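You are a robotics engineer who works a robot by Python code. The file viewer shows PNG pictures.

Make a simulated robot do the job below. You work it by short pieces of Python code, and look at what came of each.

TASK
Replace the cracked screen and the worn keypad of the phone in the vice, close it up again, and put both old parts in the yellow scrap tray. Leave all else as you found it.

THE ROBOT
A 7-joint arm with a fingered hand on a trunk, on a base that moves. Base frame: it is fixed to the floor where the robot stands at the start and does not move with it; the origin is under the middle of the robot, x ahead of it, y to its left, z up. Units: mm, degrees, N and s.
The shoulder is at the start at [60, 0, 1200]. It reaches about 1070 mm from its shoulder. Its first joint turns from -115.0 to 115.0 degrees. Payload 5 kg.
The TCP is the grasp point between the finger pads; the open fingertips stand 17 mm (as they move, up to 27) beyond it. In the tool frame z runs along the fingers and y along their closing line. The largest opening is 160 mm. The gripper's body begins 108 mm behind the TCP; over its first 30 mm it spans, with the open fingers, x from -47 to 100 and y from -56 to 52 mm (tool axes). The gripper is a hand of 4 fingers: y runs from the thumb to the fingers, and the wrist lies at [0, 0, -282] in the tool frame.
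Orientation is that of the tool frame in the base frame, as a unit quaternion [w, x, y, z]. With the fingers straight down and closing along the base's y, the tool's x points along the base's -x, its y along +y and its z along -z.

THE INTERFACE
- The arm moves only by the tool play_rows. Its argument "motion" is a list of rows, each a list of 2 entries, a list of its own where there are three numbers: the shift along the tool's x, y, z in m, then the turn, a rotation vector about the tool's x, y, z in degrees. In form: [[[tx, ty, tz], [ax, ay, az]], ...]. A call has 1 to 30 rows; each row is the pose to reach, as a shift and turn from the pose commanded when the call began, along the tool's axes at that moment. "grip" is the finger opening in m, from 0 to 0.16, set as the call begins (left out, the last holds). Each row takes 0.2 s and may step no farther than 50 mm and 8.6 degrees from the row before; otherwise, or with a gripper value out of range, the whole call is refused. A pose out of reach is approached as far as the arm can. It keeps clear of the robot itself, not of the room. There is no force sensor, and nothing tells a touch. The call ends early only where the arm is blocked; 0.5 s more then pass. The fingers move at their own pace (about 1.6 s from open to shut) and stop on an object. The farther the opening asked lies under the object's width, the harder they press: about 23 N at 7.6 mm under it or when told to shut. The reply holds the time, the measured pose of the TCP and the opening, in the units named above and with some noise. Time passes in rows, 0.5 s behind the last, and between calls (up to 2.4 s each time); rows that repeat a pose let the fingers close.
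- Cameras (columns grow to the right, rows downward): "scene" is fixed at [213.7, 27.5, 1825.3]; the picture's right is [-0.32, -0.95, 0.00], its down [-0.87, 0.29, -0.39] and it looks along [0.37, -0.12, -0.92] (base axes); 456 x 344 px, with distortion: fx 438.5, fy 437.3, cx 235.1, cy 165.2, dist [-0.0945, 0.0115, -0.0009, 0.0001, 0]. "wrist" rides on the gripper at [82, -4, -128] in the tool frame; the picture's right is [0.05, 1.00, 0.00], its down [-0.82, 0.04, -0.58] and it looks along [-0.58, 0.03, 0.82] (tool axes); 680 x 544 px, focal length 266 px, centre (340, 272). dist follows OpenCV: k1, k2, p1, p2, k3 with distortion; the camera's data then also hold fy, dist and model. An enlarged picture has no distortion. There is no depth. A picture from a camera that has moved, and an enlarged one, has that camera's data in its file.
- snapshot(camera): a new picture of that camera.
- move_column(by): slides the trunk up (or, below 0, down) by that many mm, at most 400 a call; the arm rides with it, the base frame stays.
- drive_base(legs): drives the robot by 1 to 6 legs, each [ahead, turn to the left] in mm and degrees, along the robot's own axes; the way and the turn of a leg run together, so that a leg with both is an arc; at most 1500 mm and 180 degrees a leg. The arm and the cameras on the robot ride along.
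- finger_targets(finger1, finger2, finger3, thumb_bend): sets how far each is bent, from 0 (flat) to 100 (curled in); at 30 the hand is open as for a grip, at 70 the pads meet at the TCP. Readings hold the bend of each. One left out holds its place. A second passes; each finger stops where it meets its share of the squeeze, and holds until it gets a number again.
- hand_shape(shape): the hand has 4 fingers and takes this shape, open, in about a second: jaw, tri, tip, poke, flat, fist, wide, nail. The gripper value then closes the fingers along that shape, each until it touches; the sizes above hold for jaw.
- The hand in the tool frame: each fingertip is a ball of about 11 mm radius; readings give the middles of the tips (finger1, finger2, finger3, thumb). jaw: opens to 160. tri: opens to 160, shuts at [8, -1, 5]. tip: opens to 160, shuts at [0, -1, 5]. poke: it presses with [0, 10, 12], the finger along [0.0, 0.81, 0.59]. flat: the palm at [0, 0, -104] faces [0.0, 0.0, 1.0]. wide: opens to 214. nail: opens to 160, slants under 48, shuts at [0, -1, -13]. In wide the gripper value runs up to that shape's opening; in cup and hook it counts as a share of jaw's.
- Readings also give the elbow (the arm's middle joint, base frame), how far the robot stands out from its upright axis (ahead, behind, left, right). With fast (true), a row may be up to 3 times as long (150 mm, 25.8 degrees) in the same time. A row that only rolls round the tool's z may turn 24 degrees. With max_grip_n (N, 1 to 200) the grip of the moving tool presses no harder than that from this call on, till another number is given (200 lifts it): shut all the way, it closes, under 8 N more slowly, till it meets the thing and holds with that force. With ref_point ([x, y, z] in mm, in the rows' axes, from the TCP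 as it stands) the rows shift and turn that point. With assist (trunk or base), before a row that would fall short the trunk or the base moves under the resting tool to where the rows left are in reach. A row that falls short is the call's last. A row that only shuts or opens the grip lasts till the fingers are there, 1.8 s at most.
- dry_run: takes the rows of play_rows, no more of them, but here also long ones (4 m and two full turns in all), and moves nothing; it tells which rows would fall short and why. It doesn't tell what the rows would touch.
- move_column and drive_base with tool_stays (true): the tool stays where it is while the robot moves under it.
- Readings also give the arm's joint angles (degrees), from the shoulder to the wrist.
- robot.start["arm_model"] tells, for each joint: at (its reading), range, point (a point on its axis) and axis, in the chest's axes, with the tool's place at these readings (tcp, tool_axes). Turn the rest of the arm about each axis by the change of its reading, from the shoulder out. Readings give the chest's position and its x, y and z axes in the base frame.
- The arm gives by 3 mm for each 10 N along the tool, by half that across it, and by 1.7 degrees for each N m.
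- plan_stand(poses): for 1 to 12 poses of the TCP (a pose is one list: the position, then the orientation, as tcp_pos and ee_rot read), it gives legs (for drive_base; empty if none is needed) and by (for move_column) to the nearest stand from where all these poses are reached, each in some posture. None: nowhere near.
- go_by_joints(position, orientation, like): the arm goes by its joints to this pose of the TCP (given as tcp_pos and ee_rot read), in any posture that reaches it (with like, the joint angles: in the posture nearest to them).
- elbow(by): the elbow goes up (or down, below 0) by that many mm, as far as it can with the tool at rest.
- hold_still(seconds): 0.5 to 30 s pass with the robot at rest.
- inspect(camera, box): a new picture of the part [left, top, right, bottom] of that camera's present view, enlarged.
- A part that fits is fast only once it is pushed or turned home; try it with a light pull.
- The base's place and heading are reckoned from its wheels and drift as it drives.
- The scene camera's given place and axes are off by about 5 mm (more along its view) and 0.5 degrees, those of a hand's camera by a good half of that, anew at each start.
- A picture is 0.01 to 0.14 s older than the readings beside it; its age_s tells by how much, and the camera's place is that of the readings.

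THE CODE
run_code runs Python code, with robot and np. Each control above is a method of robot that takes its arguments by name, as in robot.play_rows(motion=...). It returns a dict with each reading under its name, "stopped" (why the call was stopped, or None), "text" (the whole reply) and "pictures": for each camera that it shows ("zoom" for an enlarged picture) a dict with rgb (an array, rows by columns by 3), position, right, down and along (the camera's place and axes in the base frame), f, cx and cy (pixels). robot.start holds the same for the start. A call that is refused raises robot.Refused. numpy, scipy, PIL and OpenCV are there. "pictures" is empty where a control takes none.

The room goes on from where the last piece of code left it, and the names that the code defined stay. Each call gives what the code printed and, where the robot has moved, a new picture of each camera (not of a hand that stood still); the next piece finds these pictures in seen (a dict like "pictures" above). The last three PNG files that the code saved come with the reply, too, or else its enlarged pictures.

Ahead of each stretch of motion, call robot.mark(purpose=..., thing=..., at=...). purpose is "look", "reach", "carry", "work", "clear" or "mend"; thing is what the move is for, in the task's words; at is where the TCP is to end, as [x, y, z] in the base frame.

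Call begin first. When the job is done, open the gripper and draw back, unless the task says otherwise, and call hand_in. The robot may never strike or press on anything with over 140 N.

Request:
begin()

```text
The code runs in /workdir/runs/start0.
t: 0.0
tcp_pos: [70.9, -606.6, 1002.8]
ee_rot: [-0.001, 0.0, 1.0, 0.001]
finger_gap: 160.0
shape: jaw
bend: [30.0, 30.0, 30.0, 30.0]
fingertips: [[30.1, 89.4, 6.4], [0.0, 90.7, 7.2], [-29.8, 90.1, 7.0], [0.4, -91.8, 3.3]]
joint angles: [58.9, 45.8, -45.0, 88.5, 15.7, 71.4, 137.2]
elbow: [188.4, -270.2, 1446.3]
trunk travel left (down, up): [-809.0, 181.0]
robot x, y, heading: [-0.8, -1.3, -0.0]
stands out: [302.0, 302.0, 345.0, 716.0]
chest position: [-0.8, -0.4, 1199.3]
chest axes: [[1.0, 0.0, 0.0], [0.0, 1.0, 0.0002], [0.0, -0.0002, 1.0]]
at 0 s; pictures: scene, wrist
```

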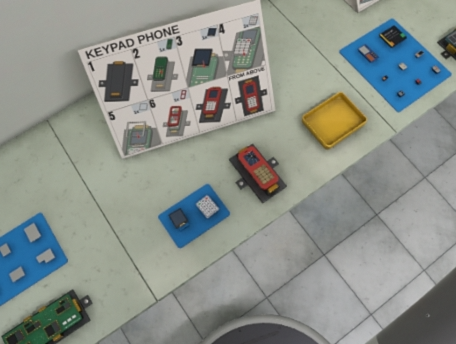

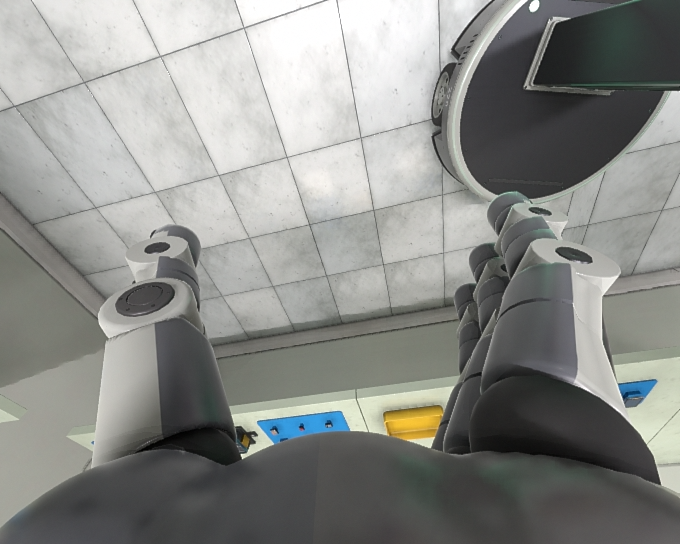

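```python
from PIL import Image
import json
print(robot.start.keys())
print(robot.start['arm_model'])
print(robot.start['text'])
def sv(p,name): Image.fromarray(p['rgb']).save(name)
for n,b in [('board1',[70,0,190,90]),('board2',[160,0,280,90]),('board3',[100,75,220,165])]:
    r=robot.inspect(camera='scene',box=b)
    p=r['pictures']['zoom']; sv(p,n+'.png'); print(p['rgb'].shape,{k:v for k,v in p.items() if k!='rgb'})
```

```text
dict_keys(['stopped', 'text', 't', 'tcp_pos', 'ee_rot', 'finger_gap', 'shape', 'bend', 'fingertips', 'joint angles', 'elbow', 'trunk travel left (down, up)', 'robot x, y, heading', 'stands out', 'chest position', 'chest axes', 'pictures', 'arm_model'])
{'at': [58.91, 45.78, -44.98, 88.53, 15.73, 71.43, 137.2], 'range': [[-112.0, 112.0], [-18.0, 155.0], [-147.0, 147.0], [2.0, 147.0], [-164.0, 164.0], [-164.0, 164.0], [-172.0, 172.0]], 'point': [[60.0, 0.2, -99.9], [60.0, 0.2, 0.1], [102.9, -71.0, 81.0], [189.3, -268.3, 249.9], [161.4, -392.8, 216.5], [70.3, -607.5, 85.8], [70.3, -607.5, 15.8]], 'axis': [[0.0, -0.0002, -1.0], [0.8563, 0.5164, -0.0001], [0.3701, -0.6136, 0.6975], [0.8603, -0.057, -0.5066], [-0.341, -0.803, -0.4887], [0.6355, -0.5884, -0.5], [0.0, -0.0003, -1.0]], 'slides': [False, False, False, False, False, False, False], 'tcp': [70.3, -607.6, -195.9], 'tool_axes': [[-1.0, -0.0002, 0.0], [-0.0002, 1.0, -0.0003], [0.0, -0.0003, -1.0]]}
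t: 0.0
tcp_pos: [70.9, -606.6, 1002.8]
ee_rot: [-0.001, 0.0, 1.0, 0.001]
finger_gap: 160.0
shape: jaw
bend: [30.0, 30.0, 30.0, 30.0]
fingertips: [[30.1, 89.4, 6.4], [0.0, 90.7, 7.2], [-29.8, 90.1, 7.0], [0.4, -91.8, 3.3]]
joint angles: [58.9, 45.8, -45.0, 88.5, 15.7, 71.4, 137.2]
elbow: [188.4, -270.2, 1446.3]
trunk travel left (down, up): [-809.0, 181.0]
robot x, y, heading: [-0.8, -1.3, -0.0]
stands out: [302.0, 302.0, 345.0, 716.0]
chest position: [-0.8, -0.4, 1199.3]
chest axes: [[1.0, 0.0, 0.0], [0.0, 1.0, 0.0002], [0.0, -0.0002, 1.0]]
(347, 456, 3) {'position': array([ 213.7,   27.5, 1825.3]), 'right': array([-0.3187, -0.9479,  0.    ]), 'down': array([-0.8734,  0.2937, -0.3885]), 'along': array([ 0.3682, -0.1238, -0.9214]), 'f': 1608.3, 'cx': 622.0, 'cy': 623.9, 'age_s': 0.093}
(347, 456, 3) {'position': array([ 213.7,   27.5, 1825.3]), 'right': array([-0.3187, -0.9479,  0.    ]), 'down': array([-0.8734,  0.2937, -0.3885]), 'along': array([ 0.3682, -0.1238, -0.9214]), 'f': 1640.7, 'cx': 285.5, 'cy': 629.5, 'age_s': 0.093}
(347, 456, 3) {'position': array([ 213.7,   27.5, 1825.3]), 'right': array([-0.3187, -0.9479,  0.    ]), 'down': array([-0.8734,  0.2937, -0.3885]), 'along': array([ 0.3682, -0.1238, -0.9214]), 'f': 1643.1, 'cx': 512.6, 'cy': 345.1, 'age_s': 0.093}
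at 0 s; pictures: board1.png, board2.png, board3.png
```

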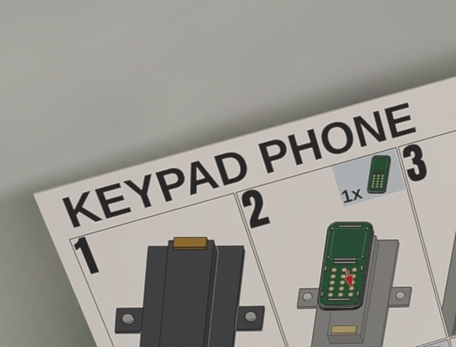

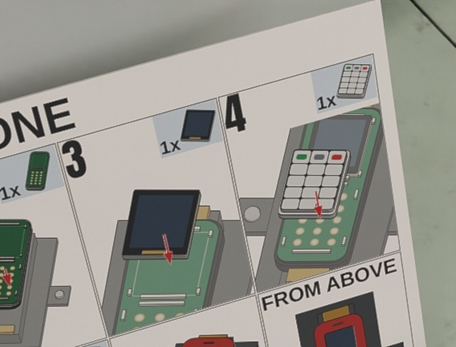

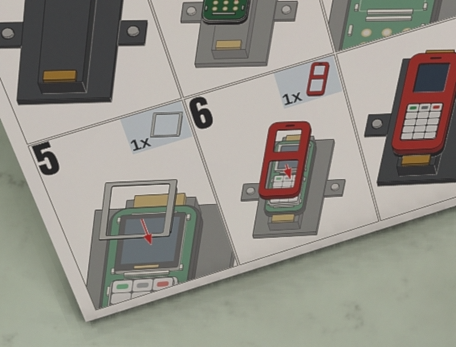

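```python
def zoom(cam,box,name,scale=2):
    r=robot.inspect(camera=cam,box=box)
    p=r['pictures']['zoom']
    im=Image.fromarray(p['rgb']); im=im.resize((im.width*scale,im.height*scale),Image.LANCZOS); im.save(name)
    return p
zp=zoom('scene',[220,135,296,205],'phone.png')
zm=zoom('scene',[155,180,235,250],'mat.png')
zb=zoom('scene',[190,65,275,135],'b.png')
```

```text
at 0 s; pictures: phone.png, mat.png, b.png
```

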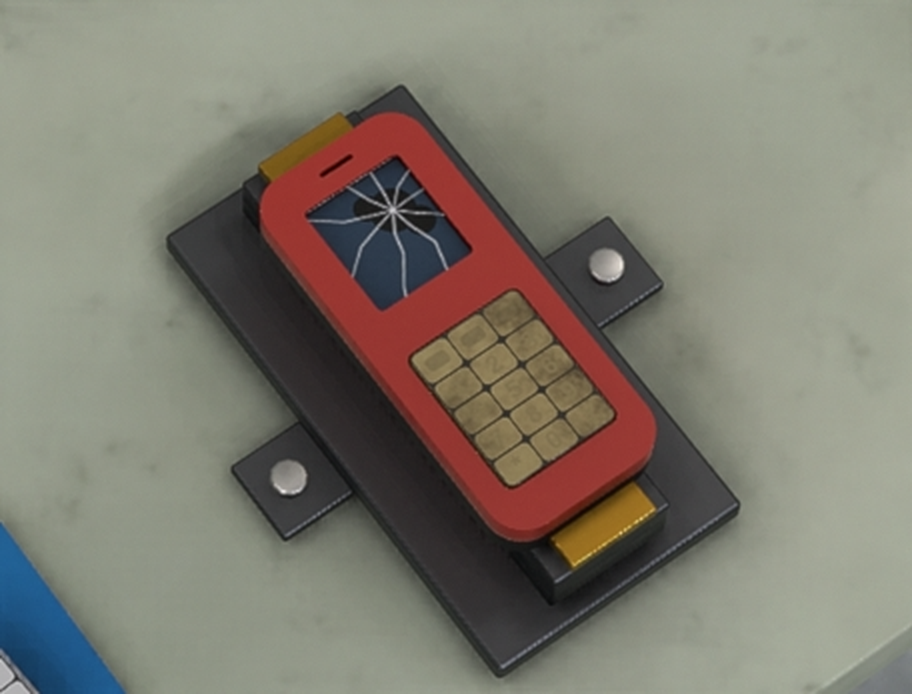

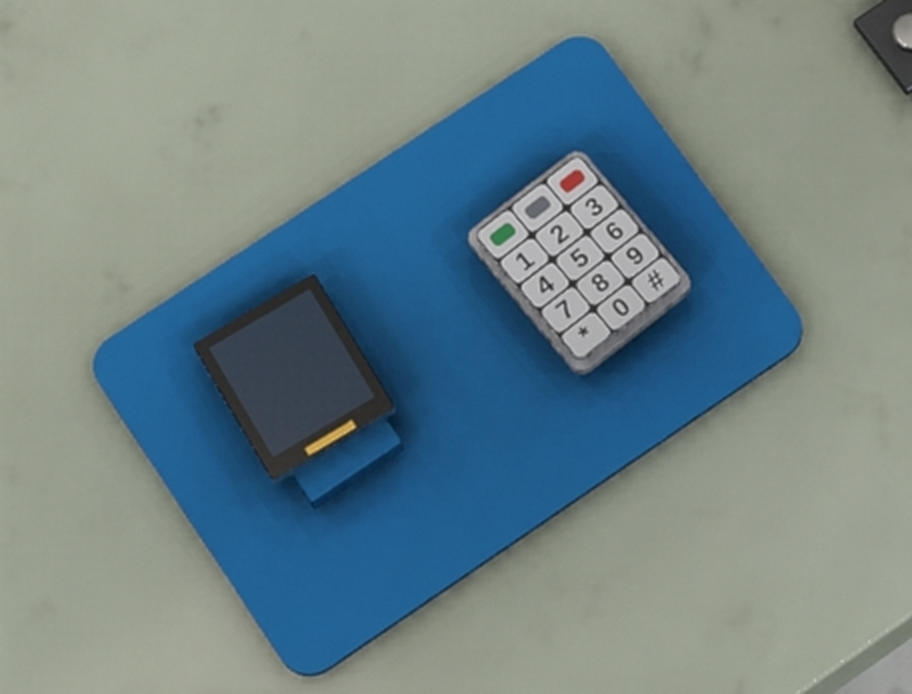

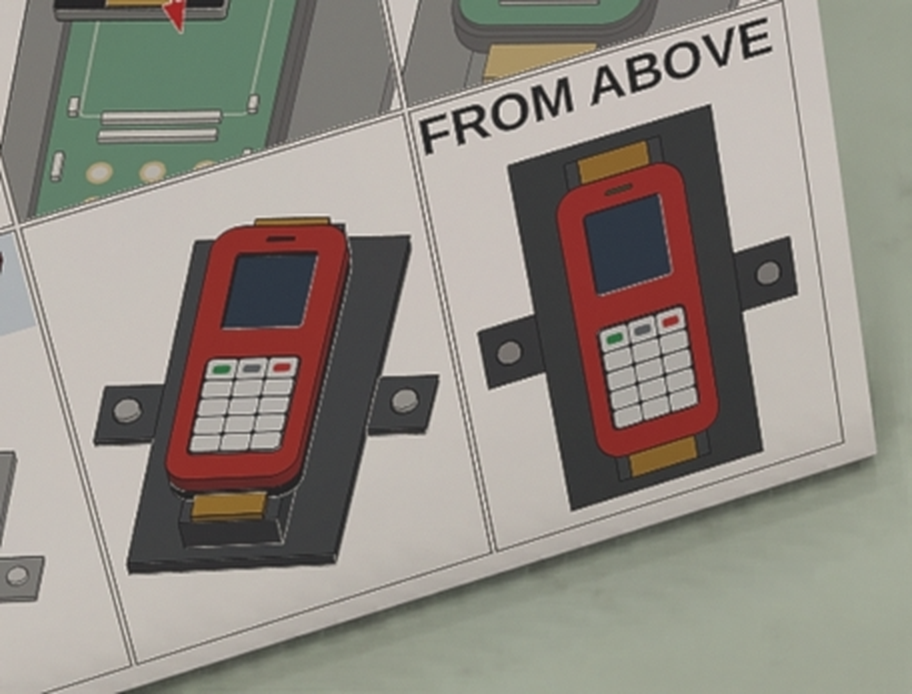

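```python
zoom('scene',[105,95,185,160],'b5.png')
zoom('scene',[175,25,230,95],'b3.png')
zoom('scene',[215,10,275,80],'b4.png');
```

```text
at 0 s; pictures: b5.png, b3.png, b4.png
```

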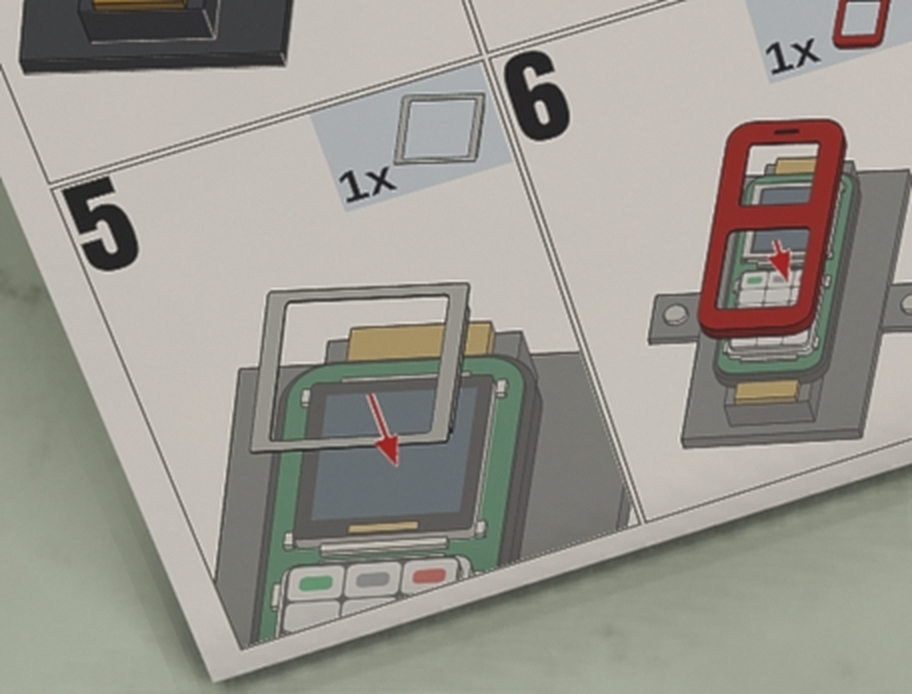

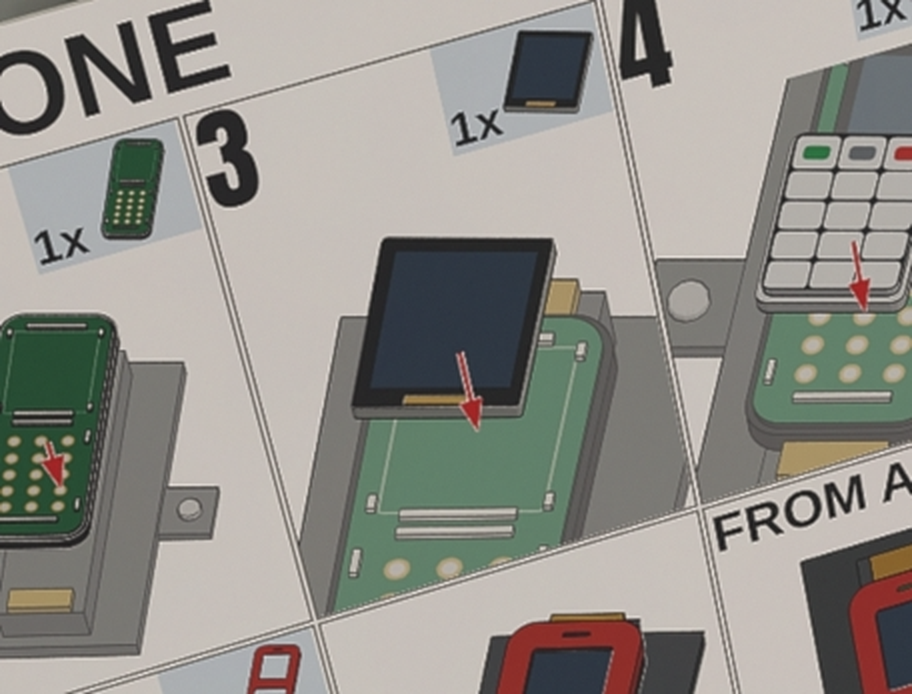

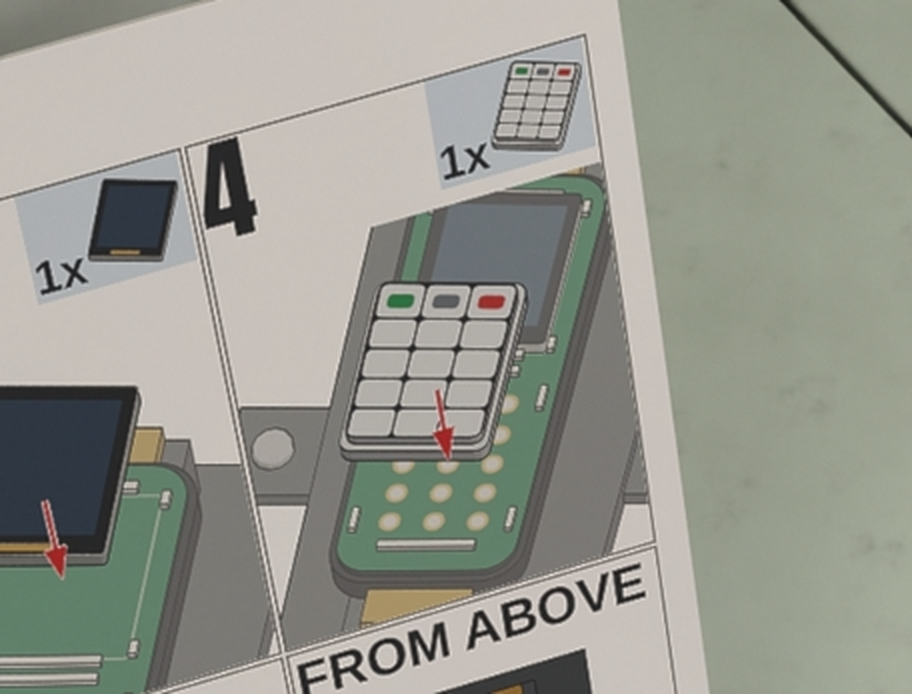

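```python
zt=zoom('scene',[295,85,375,155],'tray.png')
zw=zoom('wrist',[370,380,470,460],'trayw.png')
zw2=zoom('wrist',[230,385,370,465],'matw.png')
for p in (zt,zw,zw2,zp,zm): print(p['rgb'].shape,{k:v for k,v in p.items() if k!='rgb'})
for c in ('scene','wrist'): print({k:v for k,v in robot.start['pictures'][c].items() if k!='rgb'})
```

```text
(347, 456, 3) {'position': array([ 213.7,   27.5, 1825.3]), 'right': array([-0.3187, -0.9479,  0.    ]), 'down': array([-0.8734,  0.2937, -0.3885]), 'along': array([ 0.3682, -0.1238, -0.9214]), 'f': 2135.3, 'cx': -263.0, 'cy': 396.4, 'age_s': 0.093}
(544, 680, 3) {'position': array([ -12.1, -611.6, 1130.6]), 'right': array([-5.160e-02,  9.987e-01, -9.000e-04]), 'down': array([0.8151, 0.0427, 0.5778]), 'along': array([ 0.577 ,  0.0291, -0.8162]), 'f': 1810.8, 'cx': -204.0, 'cy': -734.4, 'age_s': 0.089}
(544, 680, 3) {'position': array([ -12.1, -611.6, 1130.6]), 'right': array([-5.160e-02,  9.987e-01, -9.000e-04]), 'down': array([0.8151, 0.0427, 0.5778]), 'along': array([ 0.577 ,  0.0291, -0.8162]), 'f': 1293.4, 'cx': 534.3, 'cy': -471.1, 'age_s': 0.089}
(347, 456, 3) {'position': array([ 213.7,   27.5, 1825.3]), 'right': array([-0.3187, -0.9479,  0.    ]), 'down': array([-0.8734,  0.2937, -0.3885]), 'along': array([ 0.3682, -0.1238, -0.9214]), 'f': 2162.0, 'cx': 114.5, 'cy': 149.5, 'age_s': 0.093}
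(347, 456, 3) {'position': array([ 213.7,   27.5, 1825.3]), 'right': array([-0.3187, -0.9479,  0.    ]), 'down': array([-0.8734,  0.2937, -0.3885]), 'along': array([ 0.3682, -0.1238, -0.9214]), 'f': 2148.6, 'cx': 425.9, 'cy': -72.9, 'age_s': 0.093}
{'position': array([ 213.7,   27.5, 1825.3]), 'right': array([-0.3187, -0.9479,  0.    ]), 'down': array([-0.8734,  0.2937, -0.3885]), 'along': array([ 0.3682, -0.1238, -0.9214]), 'f': 438.5, 'cx': 235.1, 'cy': 165.2, 'fy': 437.3, 'dist': array([-0.0945,  0.0115, -0.0009,  0.0001,  0.    ]), 'model': 'radial', 'age_s': 0.093}
{'position': array([ -12.1, -611.6, 1130.6]), 'right': array([-5.160e-02,  9.987e-01, -9.000e-04]), 'down': array([0.8151, 0.0427, 0.5778]), 'along': array([ 0.577 ,  0.0291, -0.8162]), 'f': 266.3, 'cx': 340.0, 'cy': 272.0, 'age_s': 0.089}
at 0 s; pictures: tray.png, trayw.png, matw.png
```

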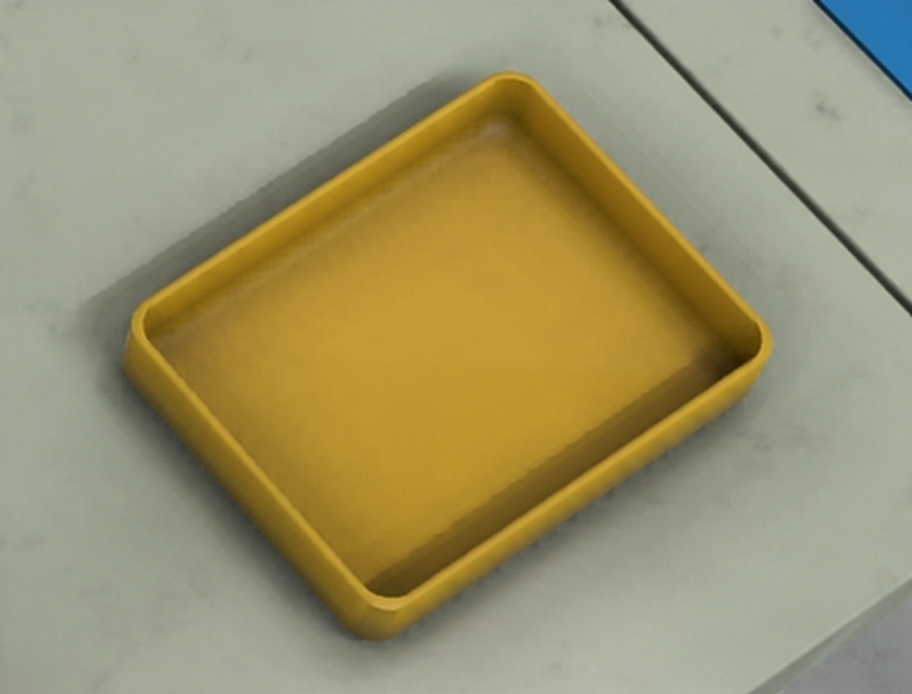

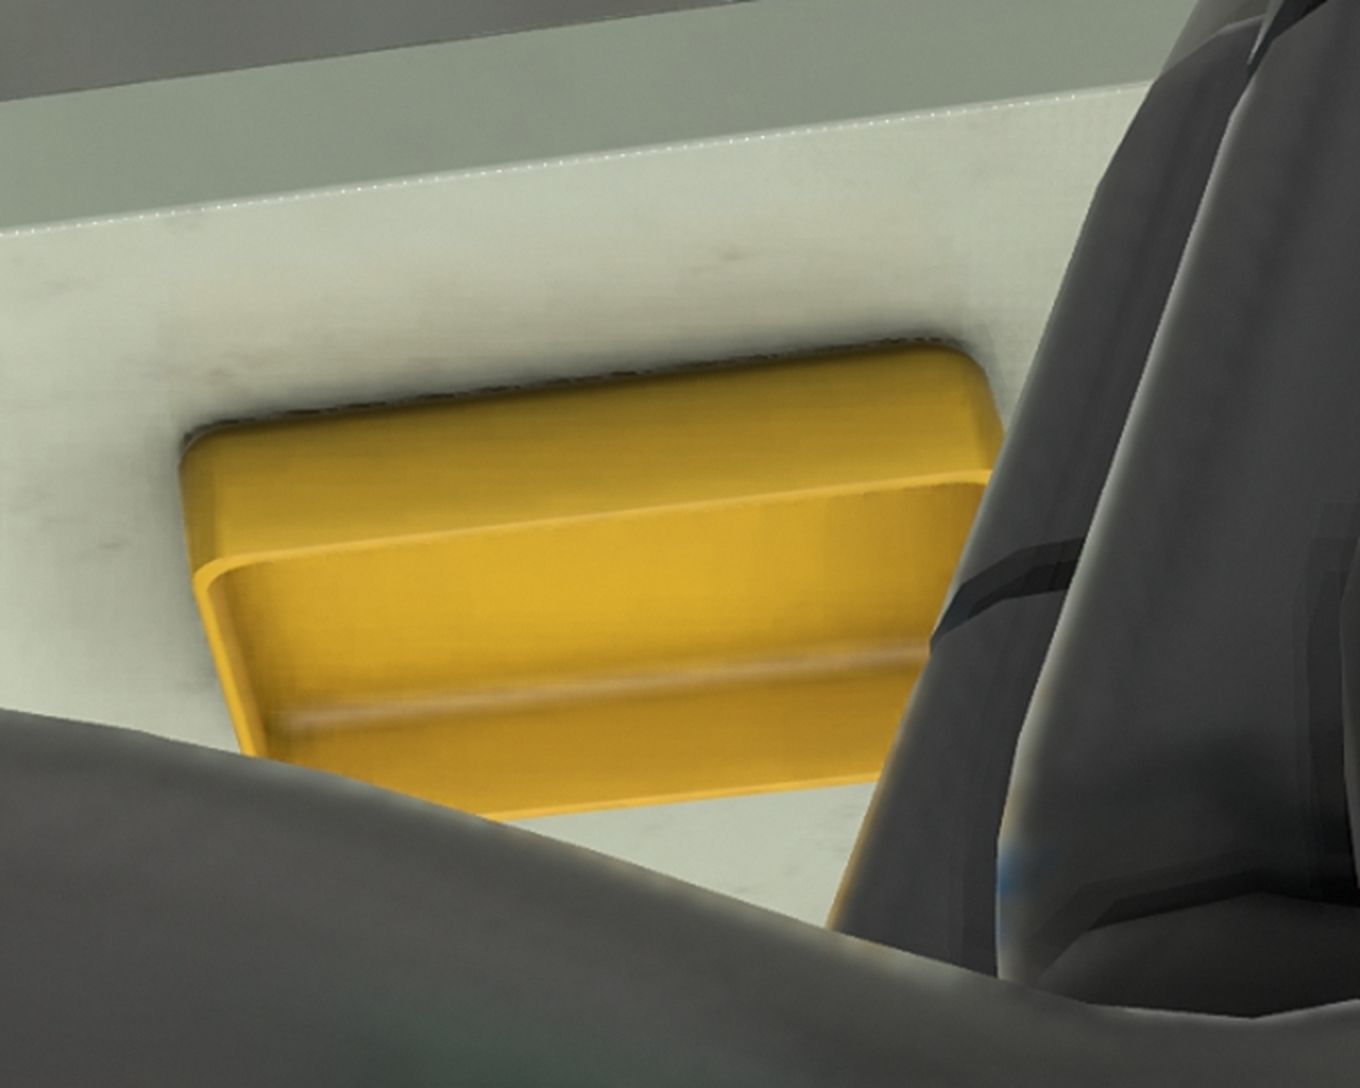

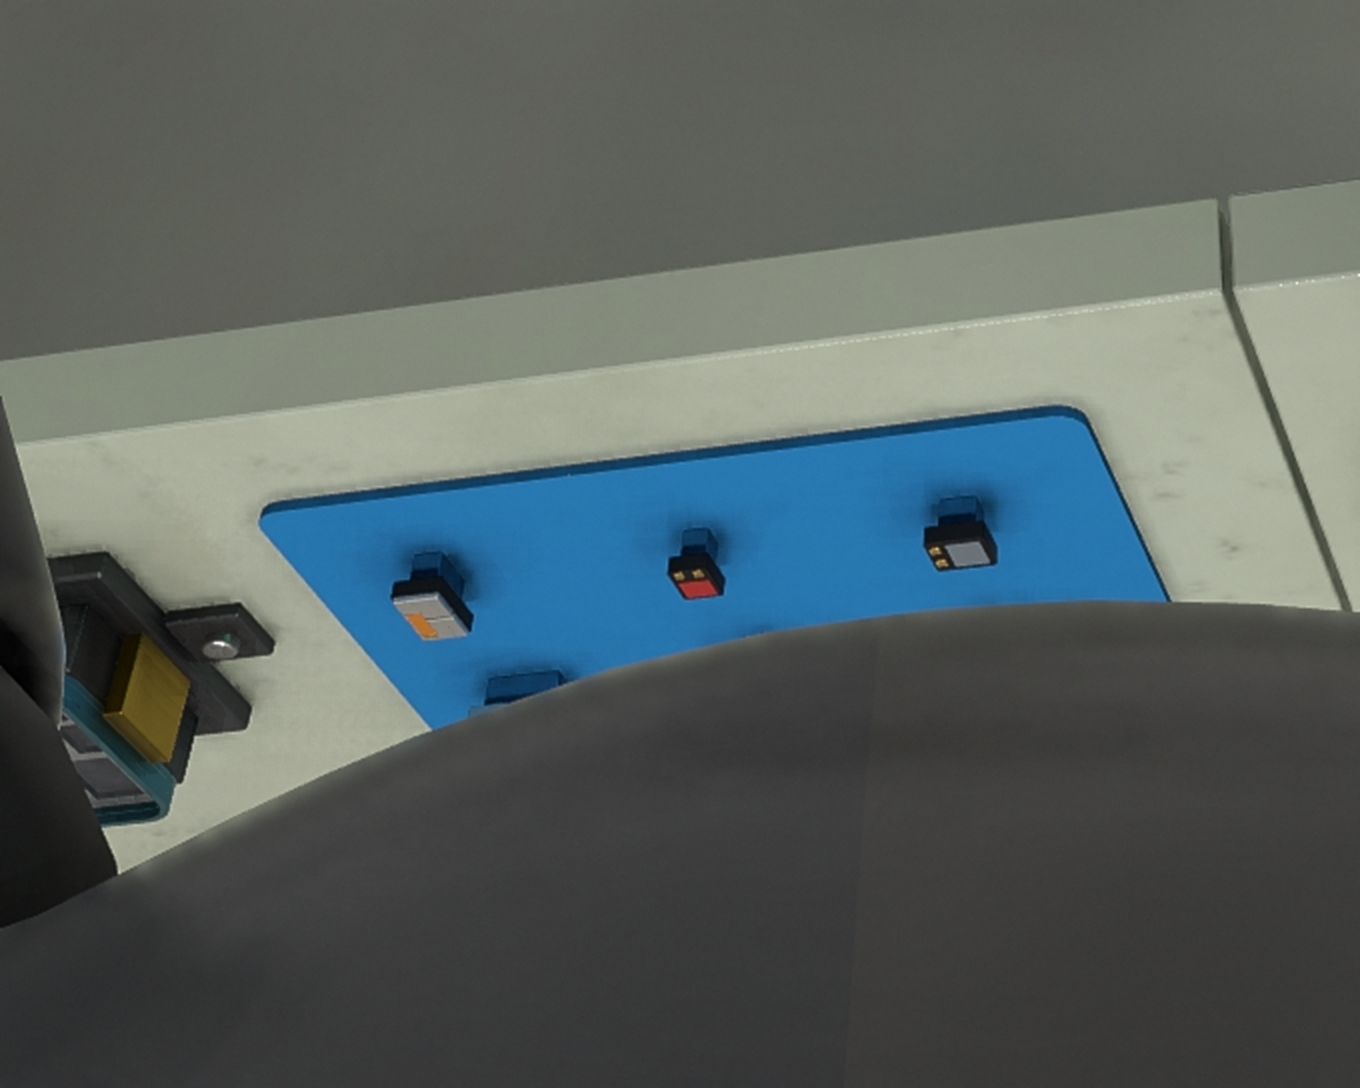

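```python
zo=zoom('scene',[335,5,456,120],'omat.png')
ze=zoom('scene',[0,170,230,344],'left.png')
zf=zoom('scene',[0,0,456,344],'full.png')
for p in (zo,ze,zf): print(p['rgb'].shape,{k:v for k,v in p.items() if k!='rgb'})
```

```text
(347, 456, 3) {'position': array([ 213.7,   27.5, 1825.3]), 'right': array([-0.3187, -0.9479,  0.    ]), 'down': array([-0.8734,  0.2937, -0.3885]), 'along': array([ 0.3682, -0.1238, -0.9214]), 'f': 1256.1, 'cx': -244.5, 'cy': 477.2, 'age_s': 0.093}
(347, 456, 3) {'position': array([ 213.7,   27.5, 1825.3]), 'right': array([-0.3187, -0.9479,  0.    ]), 'down': array([-0.8734,  0.2937, -0.3885]), 'along': array([ 0.3682, -0.1238, -0.9214]), 'f': 829.1, 'cx': 465.5, 'cy': -9.0, 'age_s': 0.093}
(347, 456, 3) {'position': array([ 213.7,   27.5, 1825.3]), 'right': array([-0.3187, -0.9479,  0.    ]), 'down': array([-0.8734,  0.2937, -0.3885]), 'along': array([ 0.3682, -0.1238, -0.9214]), 'f': 419.4, 'cx': 235.4, 'cy': 165.9, 'age_s': 0.093}
at 0 s; pictures: omat.png, left.png, full.png
```

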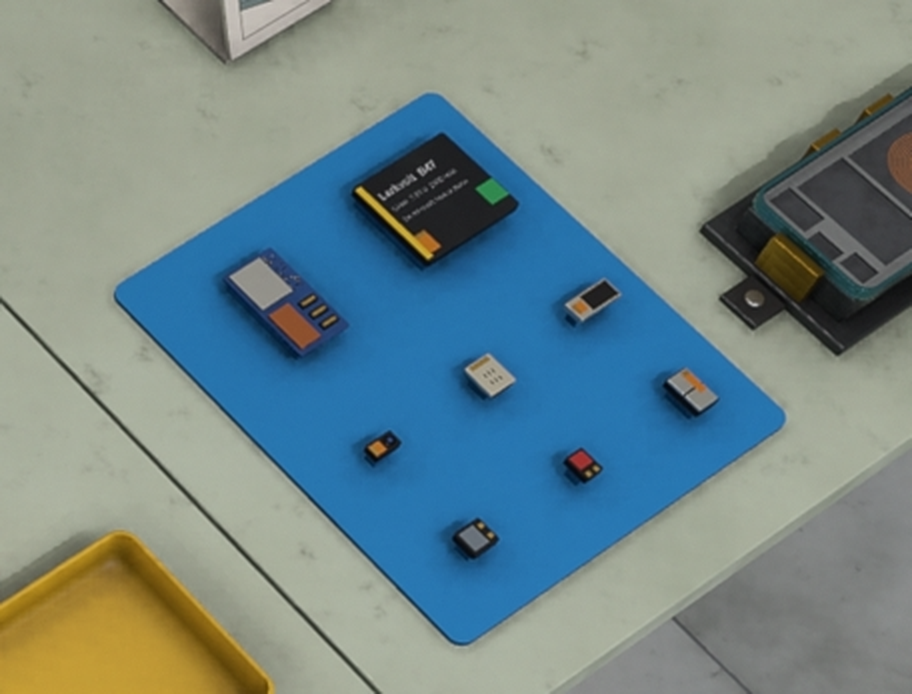

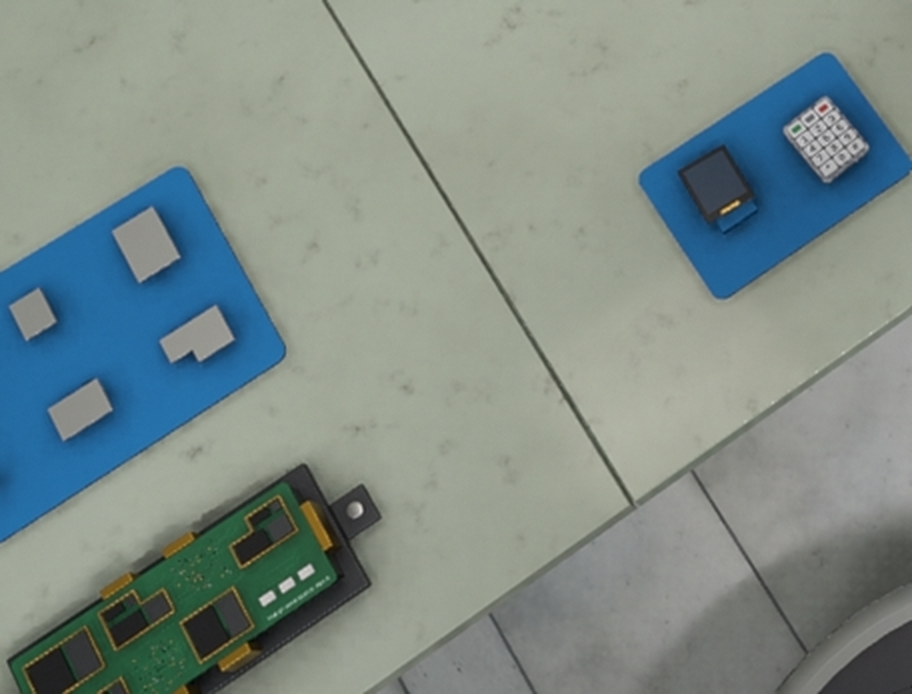

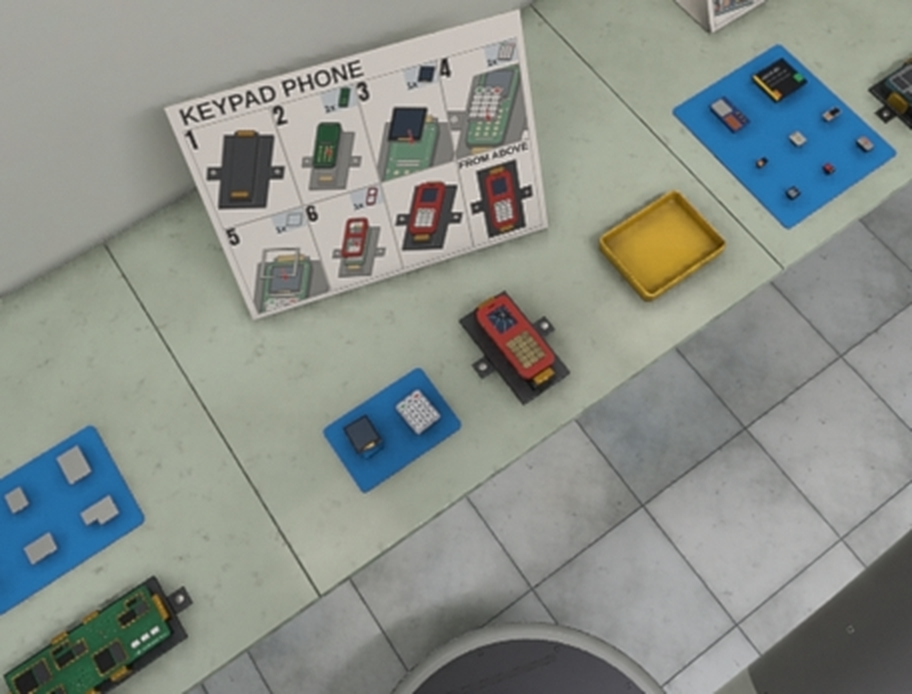

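```python
from scipy.spatial.transform import Rotation as Rot
np.set_printoptions(precision=2,suppress=True,linewidth=160)
def ray(p,u,v,s=2):
    d=p['along']+p['right']*(u/s-p['cx'])/p['f']+p['down']*(v/s-p['cy'])/p['f']
    return np.array(p['position'],float),d/np.linalg.norm(d)
def onz(p,u,v,z,s=2):
    o,d=ray(p,u,v,s); return o+d*(z-o[2])/d[2]
def tri(*rays):
    A=np.zeros((3,3));b=np.zeros(3)
    for o,d in rays:
        M=np.eye(3)-np.outer(d,d);A+=M;b+=M@o
    x=np.linalg.solve(A,b)
    return x,[round(float(np.linalg.norm(np.cross(x-o,d))),2) for o,d in rays]
def proj(p,X,s=2):
    d=np.array(X,float)-p['position']; z=d@p['along']
    return np.stack([(p['f']*(d@p['right'])/z+p['cx'])*s,(p['f']*(d@p['down'])/z+p['cy'])*s],-1)
print('mat corner near-left',tri(ray(zo,460,644),ray(zw2,1080,415)))
print('mat corner near-right',tri(ray(zo,786,418),ray(zw2,262,520)))
print('red',tri(ray(zo,580,460),ray(zw2,700,589)))
print('grey',tri(ray(zo,471,539),ray(zw2,966,554)))
print('screw',tri(ray(zo,754,298),ray(zw2,220,650)))
print('tray rim',tri(ray(zt,768,338),ray(zw,205,570)))
print('seam',tri(ray(zf,783,267),ray(zw2,1228,291)))
```

```text
mat corner near-left (array([ 628.85, -576.91,  804.17]), [1.29, 1.29])
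mat corner near-right (array([ 691.92, -784.59,  804.22]), [0.72, 0.72])
red (array([ 696.47, -670.43,  816.16]), [0.59, 0.59])
grey (array([ 674.09, -602.26,  815.71]), [0.09, 0.09])
screw (array([ 758.26, -803.32,  807.27]), [0.42, 0.42])
tray rim (array([ 627.36, -474.04,  825.55]), [0.92, 0.92])
seam (array([ 577.25, -544.84,  800.63]), [1.55, 1.55])
at 0 s; pictures: none, as the robot has not moved
```

```python
ZT=800.5
print('bench edge',onz(zf,783,267,ZT),onz(zf,319,594,ZT))
print('seams back',onz(zf,107,247,ZT),onz(zf,530,5,ZT))
print('board foot',onz(zf,254,319,ZT),onz(zf,548,228,ZT))
for n,(u,v) in dict(a=(168,238),b=(402,86),c=(739,502),d=(499,665)).items(): print('vice plate',n,onz(zp,u,v,ZT+8))
print('screws',onz(zp,288,477,ZT+7),onz(zp,606,264,ZT+7))
for z in (840,850):
  print(z)
  for n,(u,v) in dict(s1=(305,213),s2=(399,155),s3=(473,251),s4=(382,311),k1=(406,357),k2=(515,287),k3=(619,418),k4=(511,490)).items(): print('phone',n,onz(zp,u,v,z))
for n,(u,v) in dict(a=(194,345),b=(314,274),c=(395,407),d=(275,478)).items(): print('screen',n,onz(zm,u,v,ZT+20))
for n,(u,v) in dict(a=(466,233),b=(579,148),c=(694,285),d=(582,375)).items(): print('keypad',n,onz(zm,u,v,ZT+12))
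for n,(u,v) in dict(a=(88,358),b=(585,28),c=(808,338),d=(303,683)).items(): print('mat',n,onz(zm,u,v,ZT+3))
for n,(u,v) in dict(a=(128,316),b=(513,65),c=(777,340),d=(381,615)).items(): print('tray',n,onz(zt,u,v,ZT+25))
```

```text
bench edge [ 578.21 -546.53  800.5 ] [363.92 164.64 800.5 ]
seams back [904.61 326.8  800.5 ] [1126.64 -378.58  800.5 ]
board foot [733.   158.16 800.5 ] [ 738.17 -262.79  800.5 ]
vice plate a [641.12 -99.69 808.5 ]
vice plate b [ 662.76 -171.06  808.5 ]
vice plate c [ 527.09 -212.53  808.5 ]
vice plate d [ 506.05 -140.99  808.5 ]
screws [ 569.72 -107.84  807.5 ] [ 598.85 -203.96  807.5 ]
840
phone s1 [ 623.46 -130.27  840.  ]
phone s2 [ 631.  -157.8  840. ]
phone s3 [ 600.38 -166.48  840.  ]
phone s4 [ 592.34 -139.68  840.  ]
phone k1 [ 578.89 -141.21  840.  ]
phone k2 [ 587.92 -173.04  840.  ]
phone k3 [ 547.12 -185.2   840.  ]
phone k4 [ 537.91 -153.74  840.  ]
850
phone s1 [ 619.3  -128.67  850.  ]
phone s2 [ 626.76 -155.92  850.  ]
phone s3 [ 596.46 -164.51  850.  ]
phone s4 [ 588.5  -137.99  850.  ]
phone k1 [ 575.18 -139.5   850.  ]
phone k2 [ 584.13 -171.    850.  ]
phone k3 [ 543.74 -183.04  850.  ]
phone k4 [ 534.62 -151.9   850.  ]
screen a [543.75  84.56 820.5 ]
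screen b [551.75  52.14 820.5 ]
screen c [513.39  42.75 820.5 ]
screen d [505.74  74.84 820.5 ]
keypad a [552.65  13.93 812.5 ]
keypad b [564.9  -19.02 812.5 ]
keypad c [522.01 -35.3  812.5 ]
keypad d [508.98  -2.5  812.5 ]
mat a [554.44 111.1  803.5 ]
mat b [598.23 -30.36 803.5 ]
mat c [502.85 -58.33 803.5 ]
mat d [460.3   82.78 803.5 ]
tray a [ 688.43 -316.1   825.5 ]
tray b [ 727.53 -445.36  825.5 ]
tray c [ 626.66 -477.    825.5 ]
tray d [ 585.77 -345.09  825.5 ]
at 0 s; pictures: none, as the robot has not moved
```

```python
def q2R(q): return Rot.from_quat([q[1],q[2],q[3],q[0]]).as_matrix()
def R2q(R):
    q=Rot.from_matrix(R).as_quat(); return [float(q[3]),float(q[0]),float(q[1]),float(q[2])]
R0=np.diag([-1.,1,-1])
def Rz(a): return Rot.from_euler('z',a,degrees=True).as_matrix()
def RD(yaw): return Rz(yaw)@R0
class S: pass
st=S(); st.p=np.array([70.3,-607.4,1003.2]); st.R=R0.copy(); st.last=robot.start; st.log=[]
def rows_for(poses):
    out=[]
    for p,R in poses:
        t=st.R.T@(np.array(p,float)-st.p)/1000
        a=np.degrees(Rot.from_matrix(st.R.T@R).as_rotvec())
        out.append([[float(x) for x in t],[float(x) for x in a]])
    return out
def show(r):
    R=q2R(r['ee_rot'])
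    e=np.degrees(Rot.from_matrix(R@st.R.T).as_rotvec())
    print('t',r['t'],'tcp',r['tcp_pos'],'cmd',st.p,'err',np.array(r['tcp_pos'])-st.p,'roterr',e,'gap',r['finger_gap'],'stopped',r['stopped'])
    print('   tips',r['fingertips'],'bend',r['bend'])
def play(poses,**kw):
    r=robot.play_rows(motion=rows_for(poses),**kw)
    st.p=np.array(poses[-1][0],float); st.R=poses[-1][1].copy(); st.last=r; st.log.append(r)
    show(r)
    if r['stopped']: print(r['text'])
    return r
def slerp(Ra,Rb,s): return Ra@Rot.from_rotvec(Rot.from_matrix(Ra.T@Rb).as_rotvec()*s).as_matrix()
def line(p1,R1=None,n=None,step=35,p0=None,Ra=None,ease=True):
    p0=st.p if p0 is None else np.array(p0,float); Ra=st.R if Ra is None else Ra
    R1=Ra if R1 is None else R1; p1=np.array(p1,float)
    ang=np.degrees(Rot.from_matrix(Ra.T@R1).magnitude())
    if n is None: n=int(max(1,np.ceil(max(np.linalg.norm(p1-p0)/step,ang/6)*(1.5 if ease else 1))))
    out=[]
    for i in range(1,n+1):
        s=i/n
        if ease: s=s*s*(3-2*s)
        out.append((p0+(p1-p0)*s,slerp(Ra,R1,s)))
    return out
YAW=17.0
poses=line([570,-160,960],RD(YAW),step=45)
print(len(poses))
r=robot.dry_run(motion=rows_for(poses+[([584,-156,845],RD(YAW)),([584,-156,900],RD(YAW)),([528,63,900],RD(14)),([528,63,820],RD(14)),([657,-396,850],RD(17))]))
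print(r['text'])
```

```text
23
every row is in reach
fingertips at the last pose, as now bent (base frame): [[602.0, -319.0, 843.0], [631.0, -310.0, 843.0], [659.0, -301.0, 843.0], [684.0, -484.0, 846.0]]
at 0 s; pictures: scene, wrist
```

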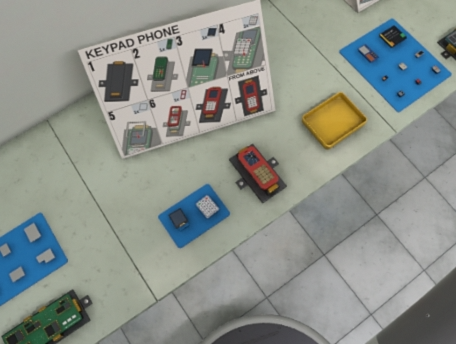

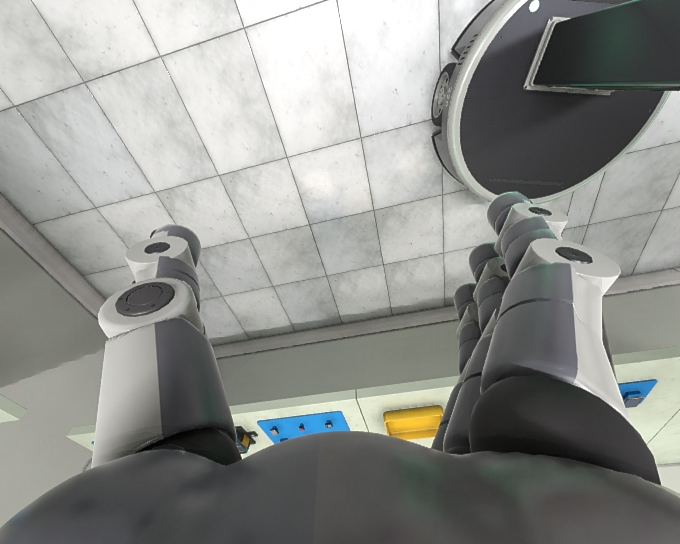

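```python
robot.mark(purpose='reach',thing='front cover of the phone',at=[575,-159,935])
r=robot.hand_shape(shape='nail'); print(r['text'])
r=play(line([575,-159,935],RD(YAW),step=45),grip=0.066)
print(r['text'])
```

```text
t: 0.9
tcp_pos: [70.9, -606.6, 1002.8]
ee_rot: [-0.001, 0.0, 1.0, 0.001]
finger_gap: 160.0
shape: nail
bend: [3.0, 30.0, 3.0, 25.0]
fingertips: [[31.1, 123.3, -12.7], [0.0, 90.7, 7.2], [-29.8, 122.5, -12.9], [0.0, -92.5, 3.9]]
joint angles: [58.9, 45.8, -45.0, 88.5, 15.7, 71.4, 137.2]
elbow: [188.4, -270.2, 1446.3]
trunk travel left (down, up): [-809.0, 181.0]
robot x, y, heading: [-0.8, -1.3, -0.0]
stands out: [302.0, 302.0, 345.0, 716.0]
chest position: [-0.8, -0.4, 1199.3]
chest axes: [[1.0, 0.0, 0.0], [0.0, 1.0, 0.0002], [0.0, -0.0002, 1.0]]
t 6.0 tcp [574.0, -159.4, 934.0] cmd [ 575. -159.  935.] err [-1.  -0.4 -1. ] roterr [ 0.02 -0.11 -0.09] gap 65.5 stopped None
   tips [[29.9, 125.1, -15.2], [-0.1, 43.5, 0.9], [-29.4, 125.0, -14.8], [-0.5, -45.0, -0.4]] bend [2.0, 55.0, 2.0, 50.0]
t: 6.0
tcp_pos: [574.0, -159.4, 934.0]
ee_rot: [0.001, -0.147, 0.989, 0.0]
finger_gap: 65.5
shape: nail
bend: [2.0, 55.0, 2.0, 50.0]
fingertips: [[29.9, 125.1, -15.2], [-0.1, 43.5, 0.9], [-29.4, 125.0, -14.8], [-0.5, -45.0, -0.4]]
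joint angles: [-32.2, 65.2, -72.1, 104.9, 46.2, 80.2, 165.6]
elbow: [382.5, 157.4, 1348.8]
joints allow a turn about the tool's z of: [40.0, -360.0]
trunk travel left (down, up): [-809.0, 181.0]
robot x, y, heading: [-0.8, -1.3, -0.0]
stands out: [635.0, 302.0, 345.0, 345.0]
chest position: [-0.8, -0.3, 1199.1]
chest axes: [[1.0, 0.0, 0.0], [0.0, 1.0, 0.0001], [0.0, -0.0001, 1.0]]
at 6 s; pictures: scene, wrist
```

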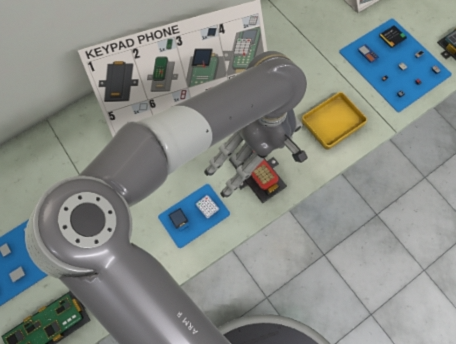

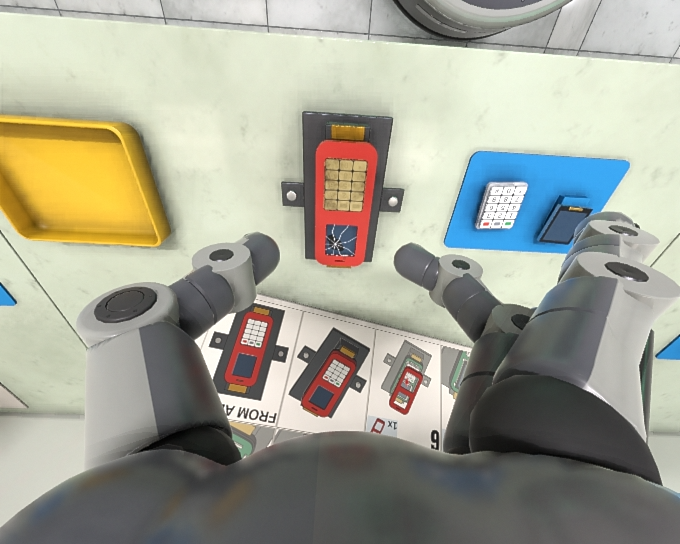

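```python
w1a=zoom('wrist',[275,100,415,212],'w1a.png')
w1b=zoom('wrist',[275,175,415,287],'w1b.png')
w1m=zoom('wrist',[465,160,605,272],'w1m.png')
print({k:v for k,v in w1a.items() if k!='rgb'})
```

```text
{'position': array([ 495.6, -186. , 1061. ]), 'right': array([-0.34,  0.94,  0.  ]), 'down': array([0.77, 0.28, 0.58]), 'along': array([ 0.54,  0.2 , -0.82]), 'f': 1293.4, 'cx': 315.7, 'cy': 835.4, 'age_s': 0.096}
at 6 s; pictures: w1a.png, w1b.png, w1m.png
```

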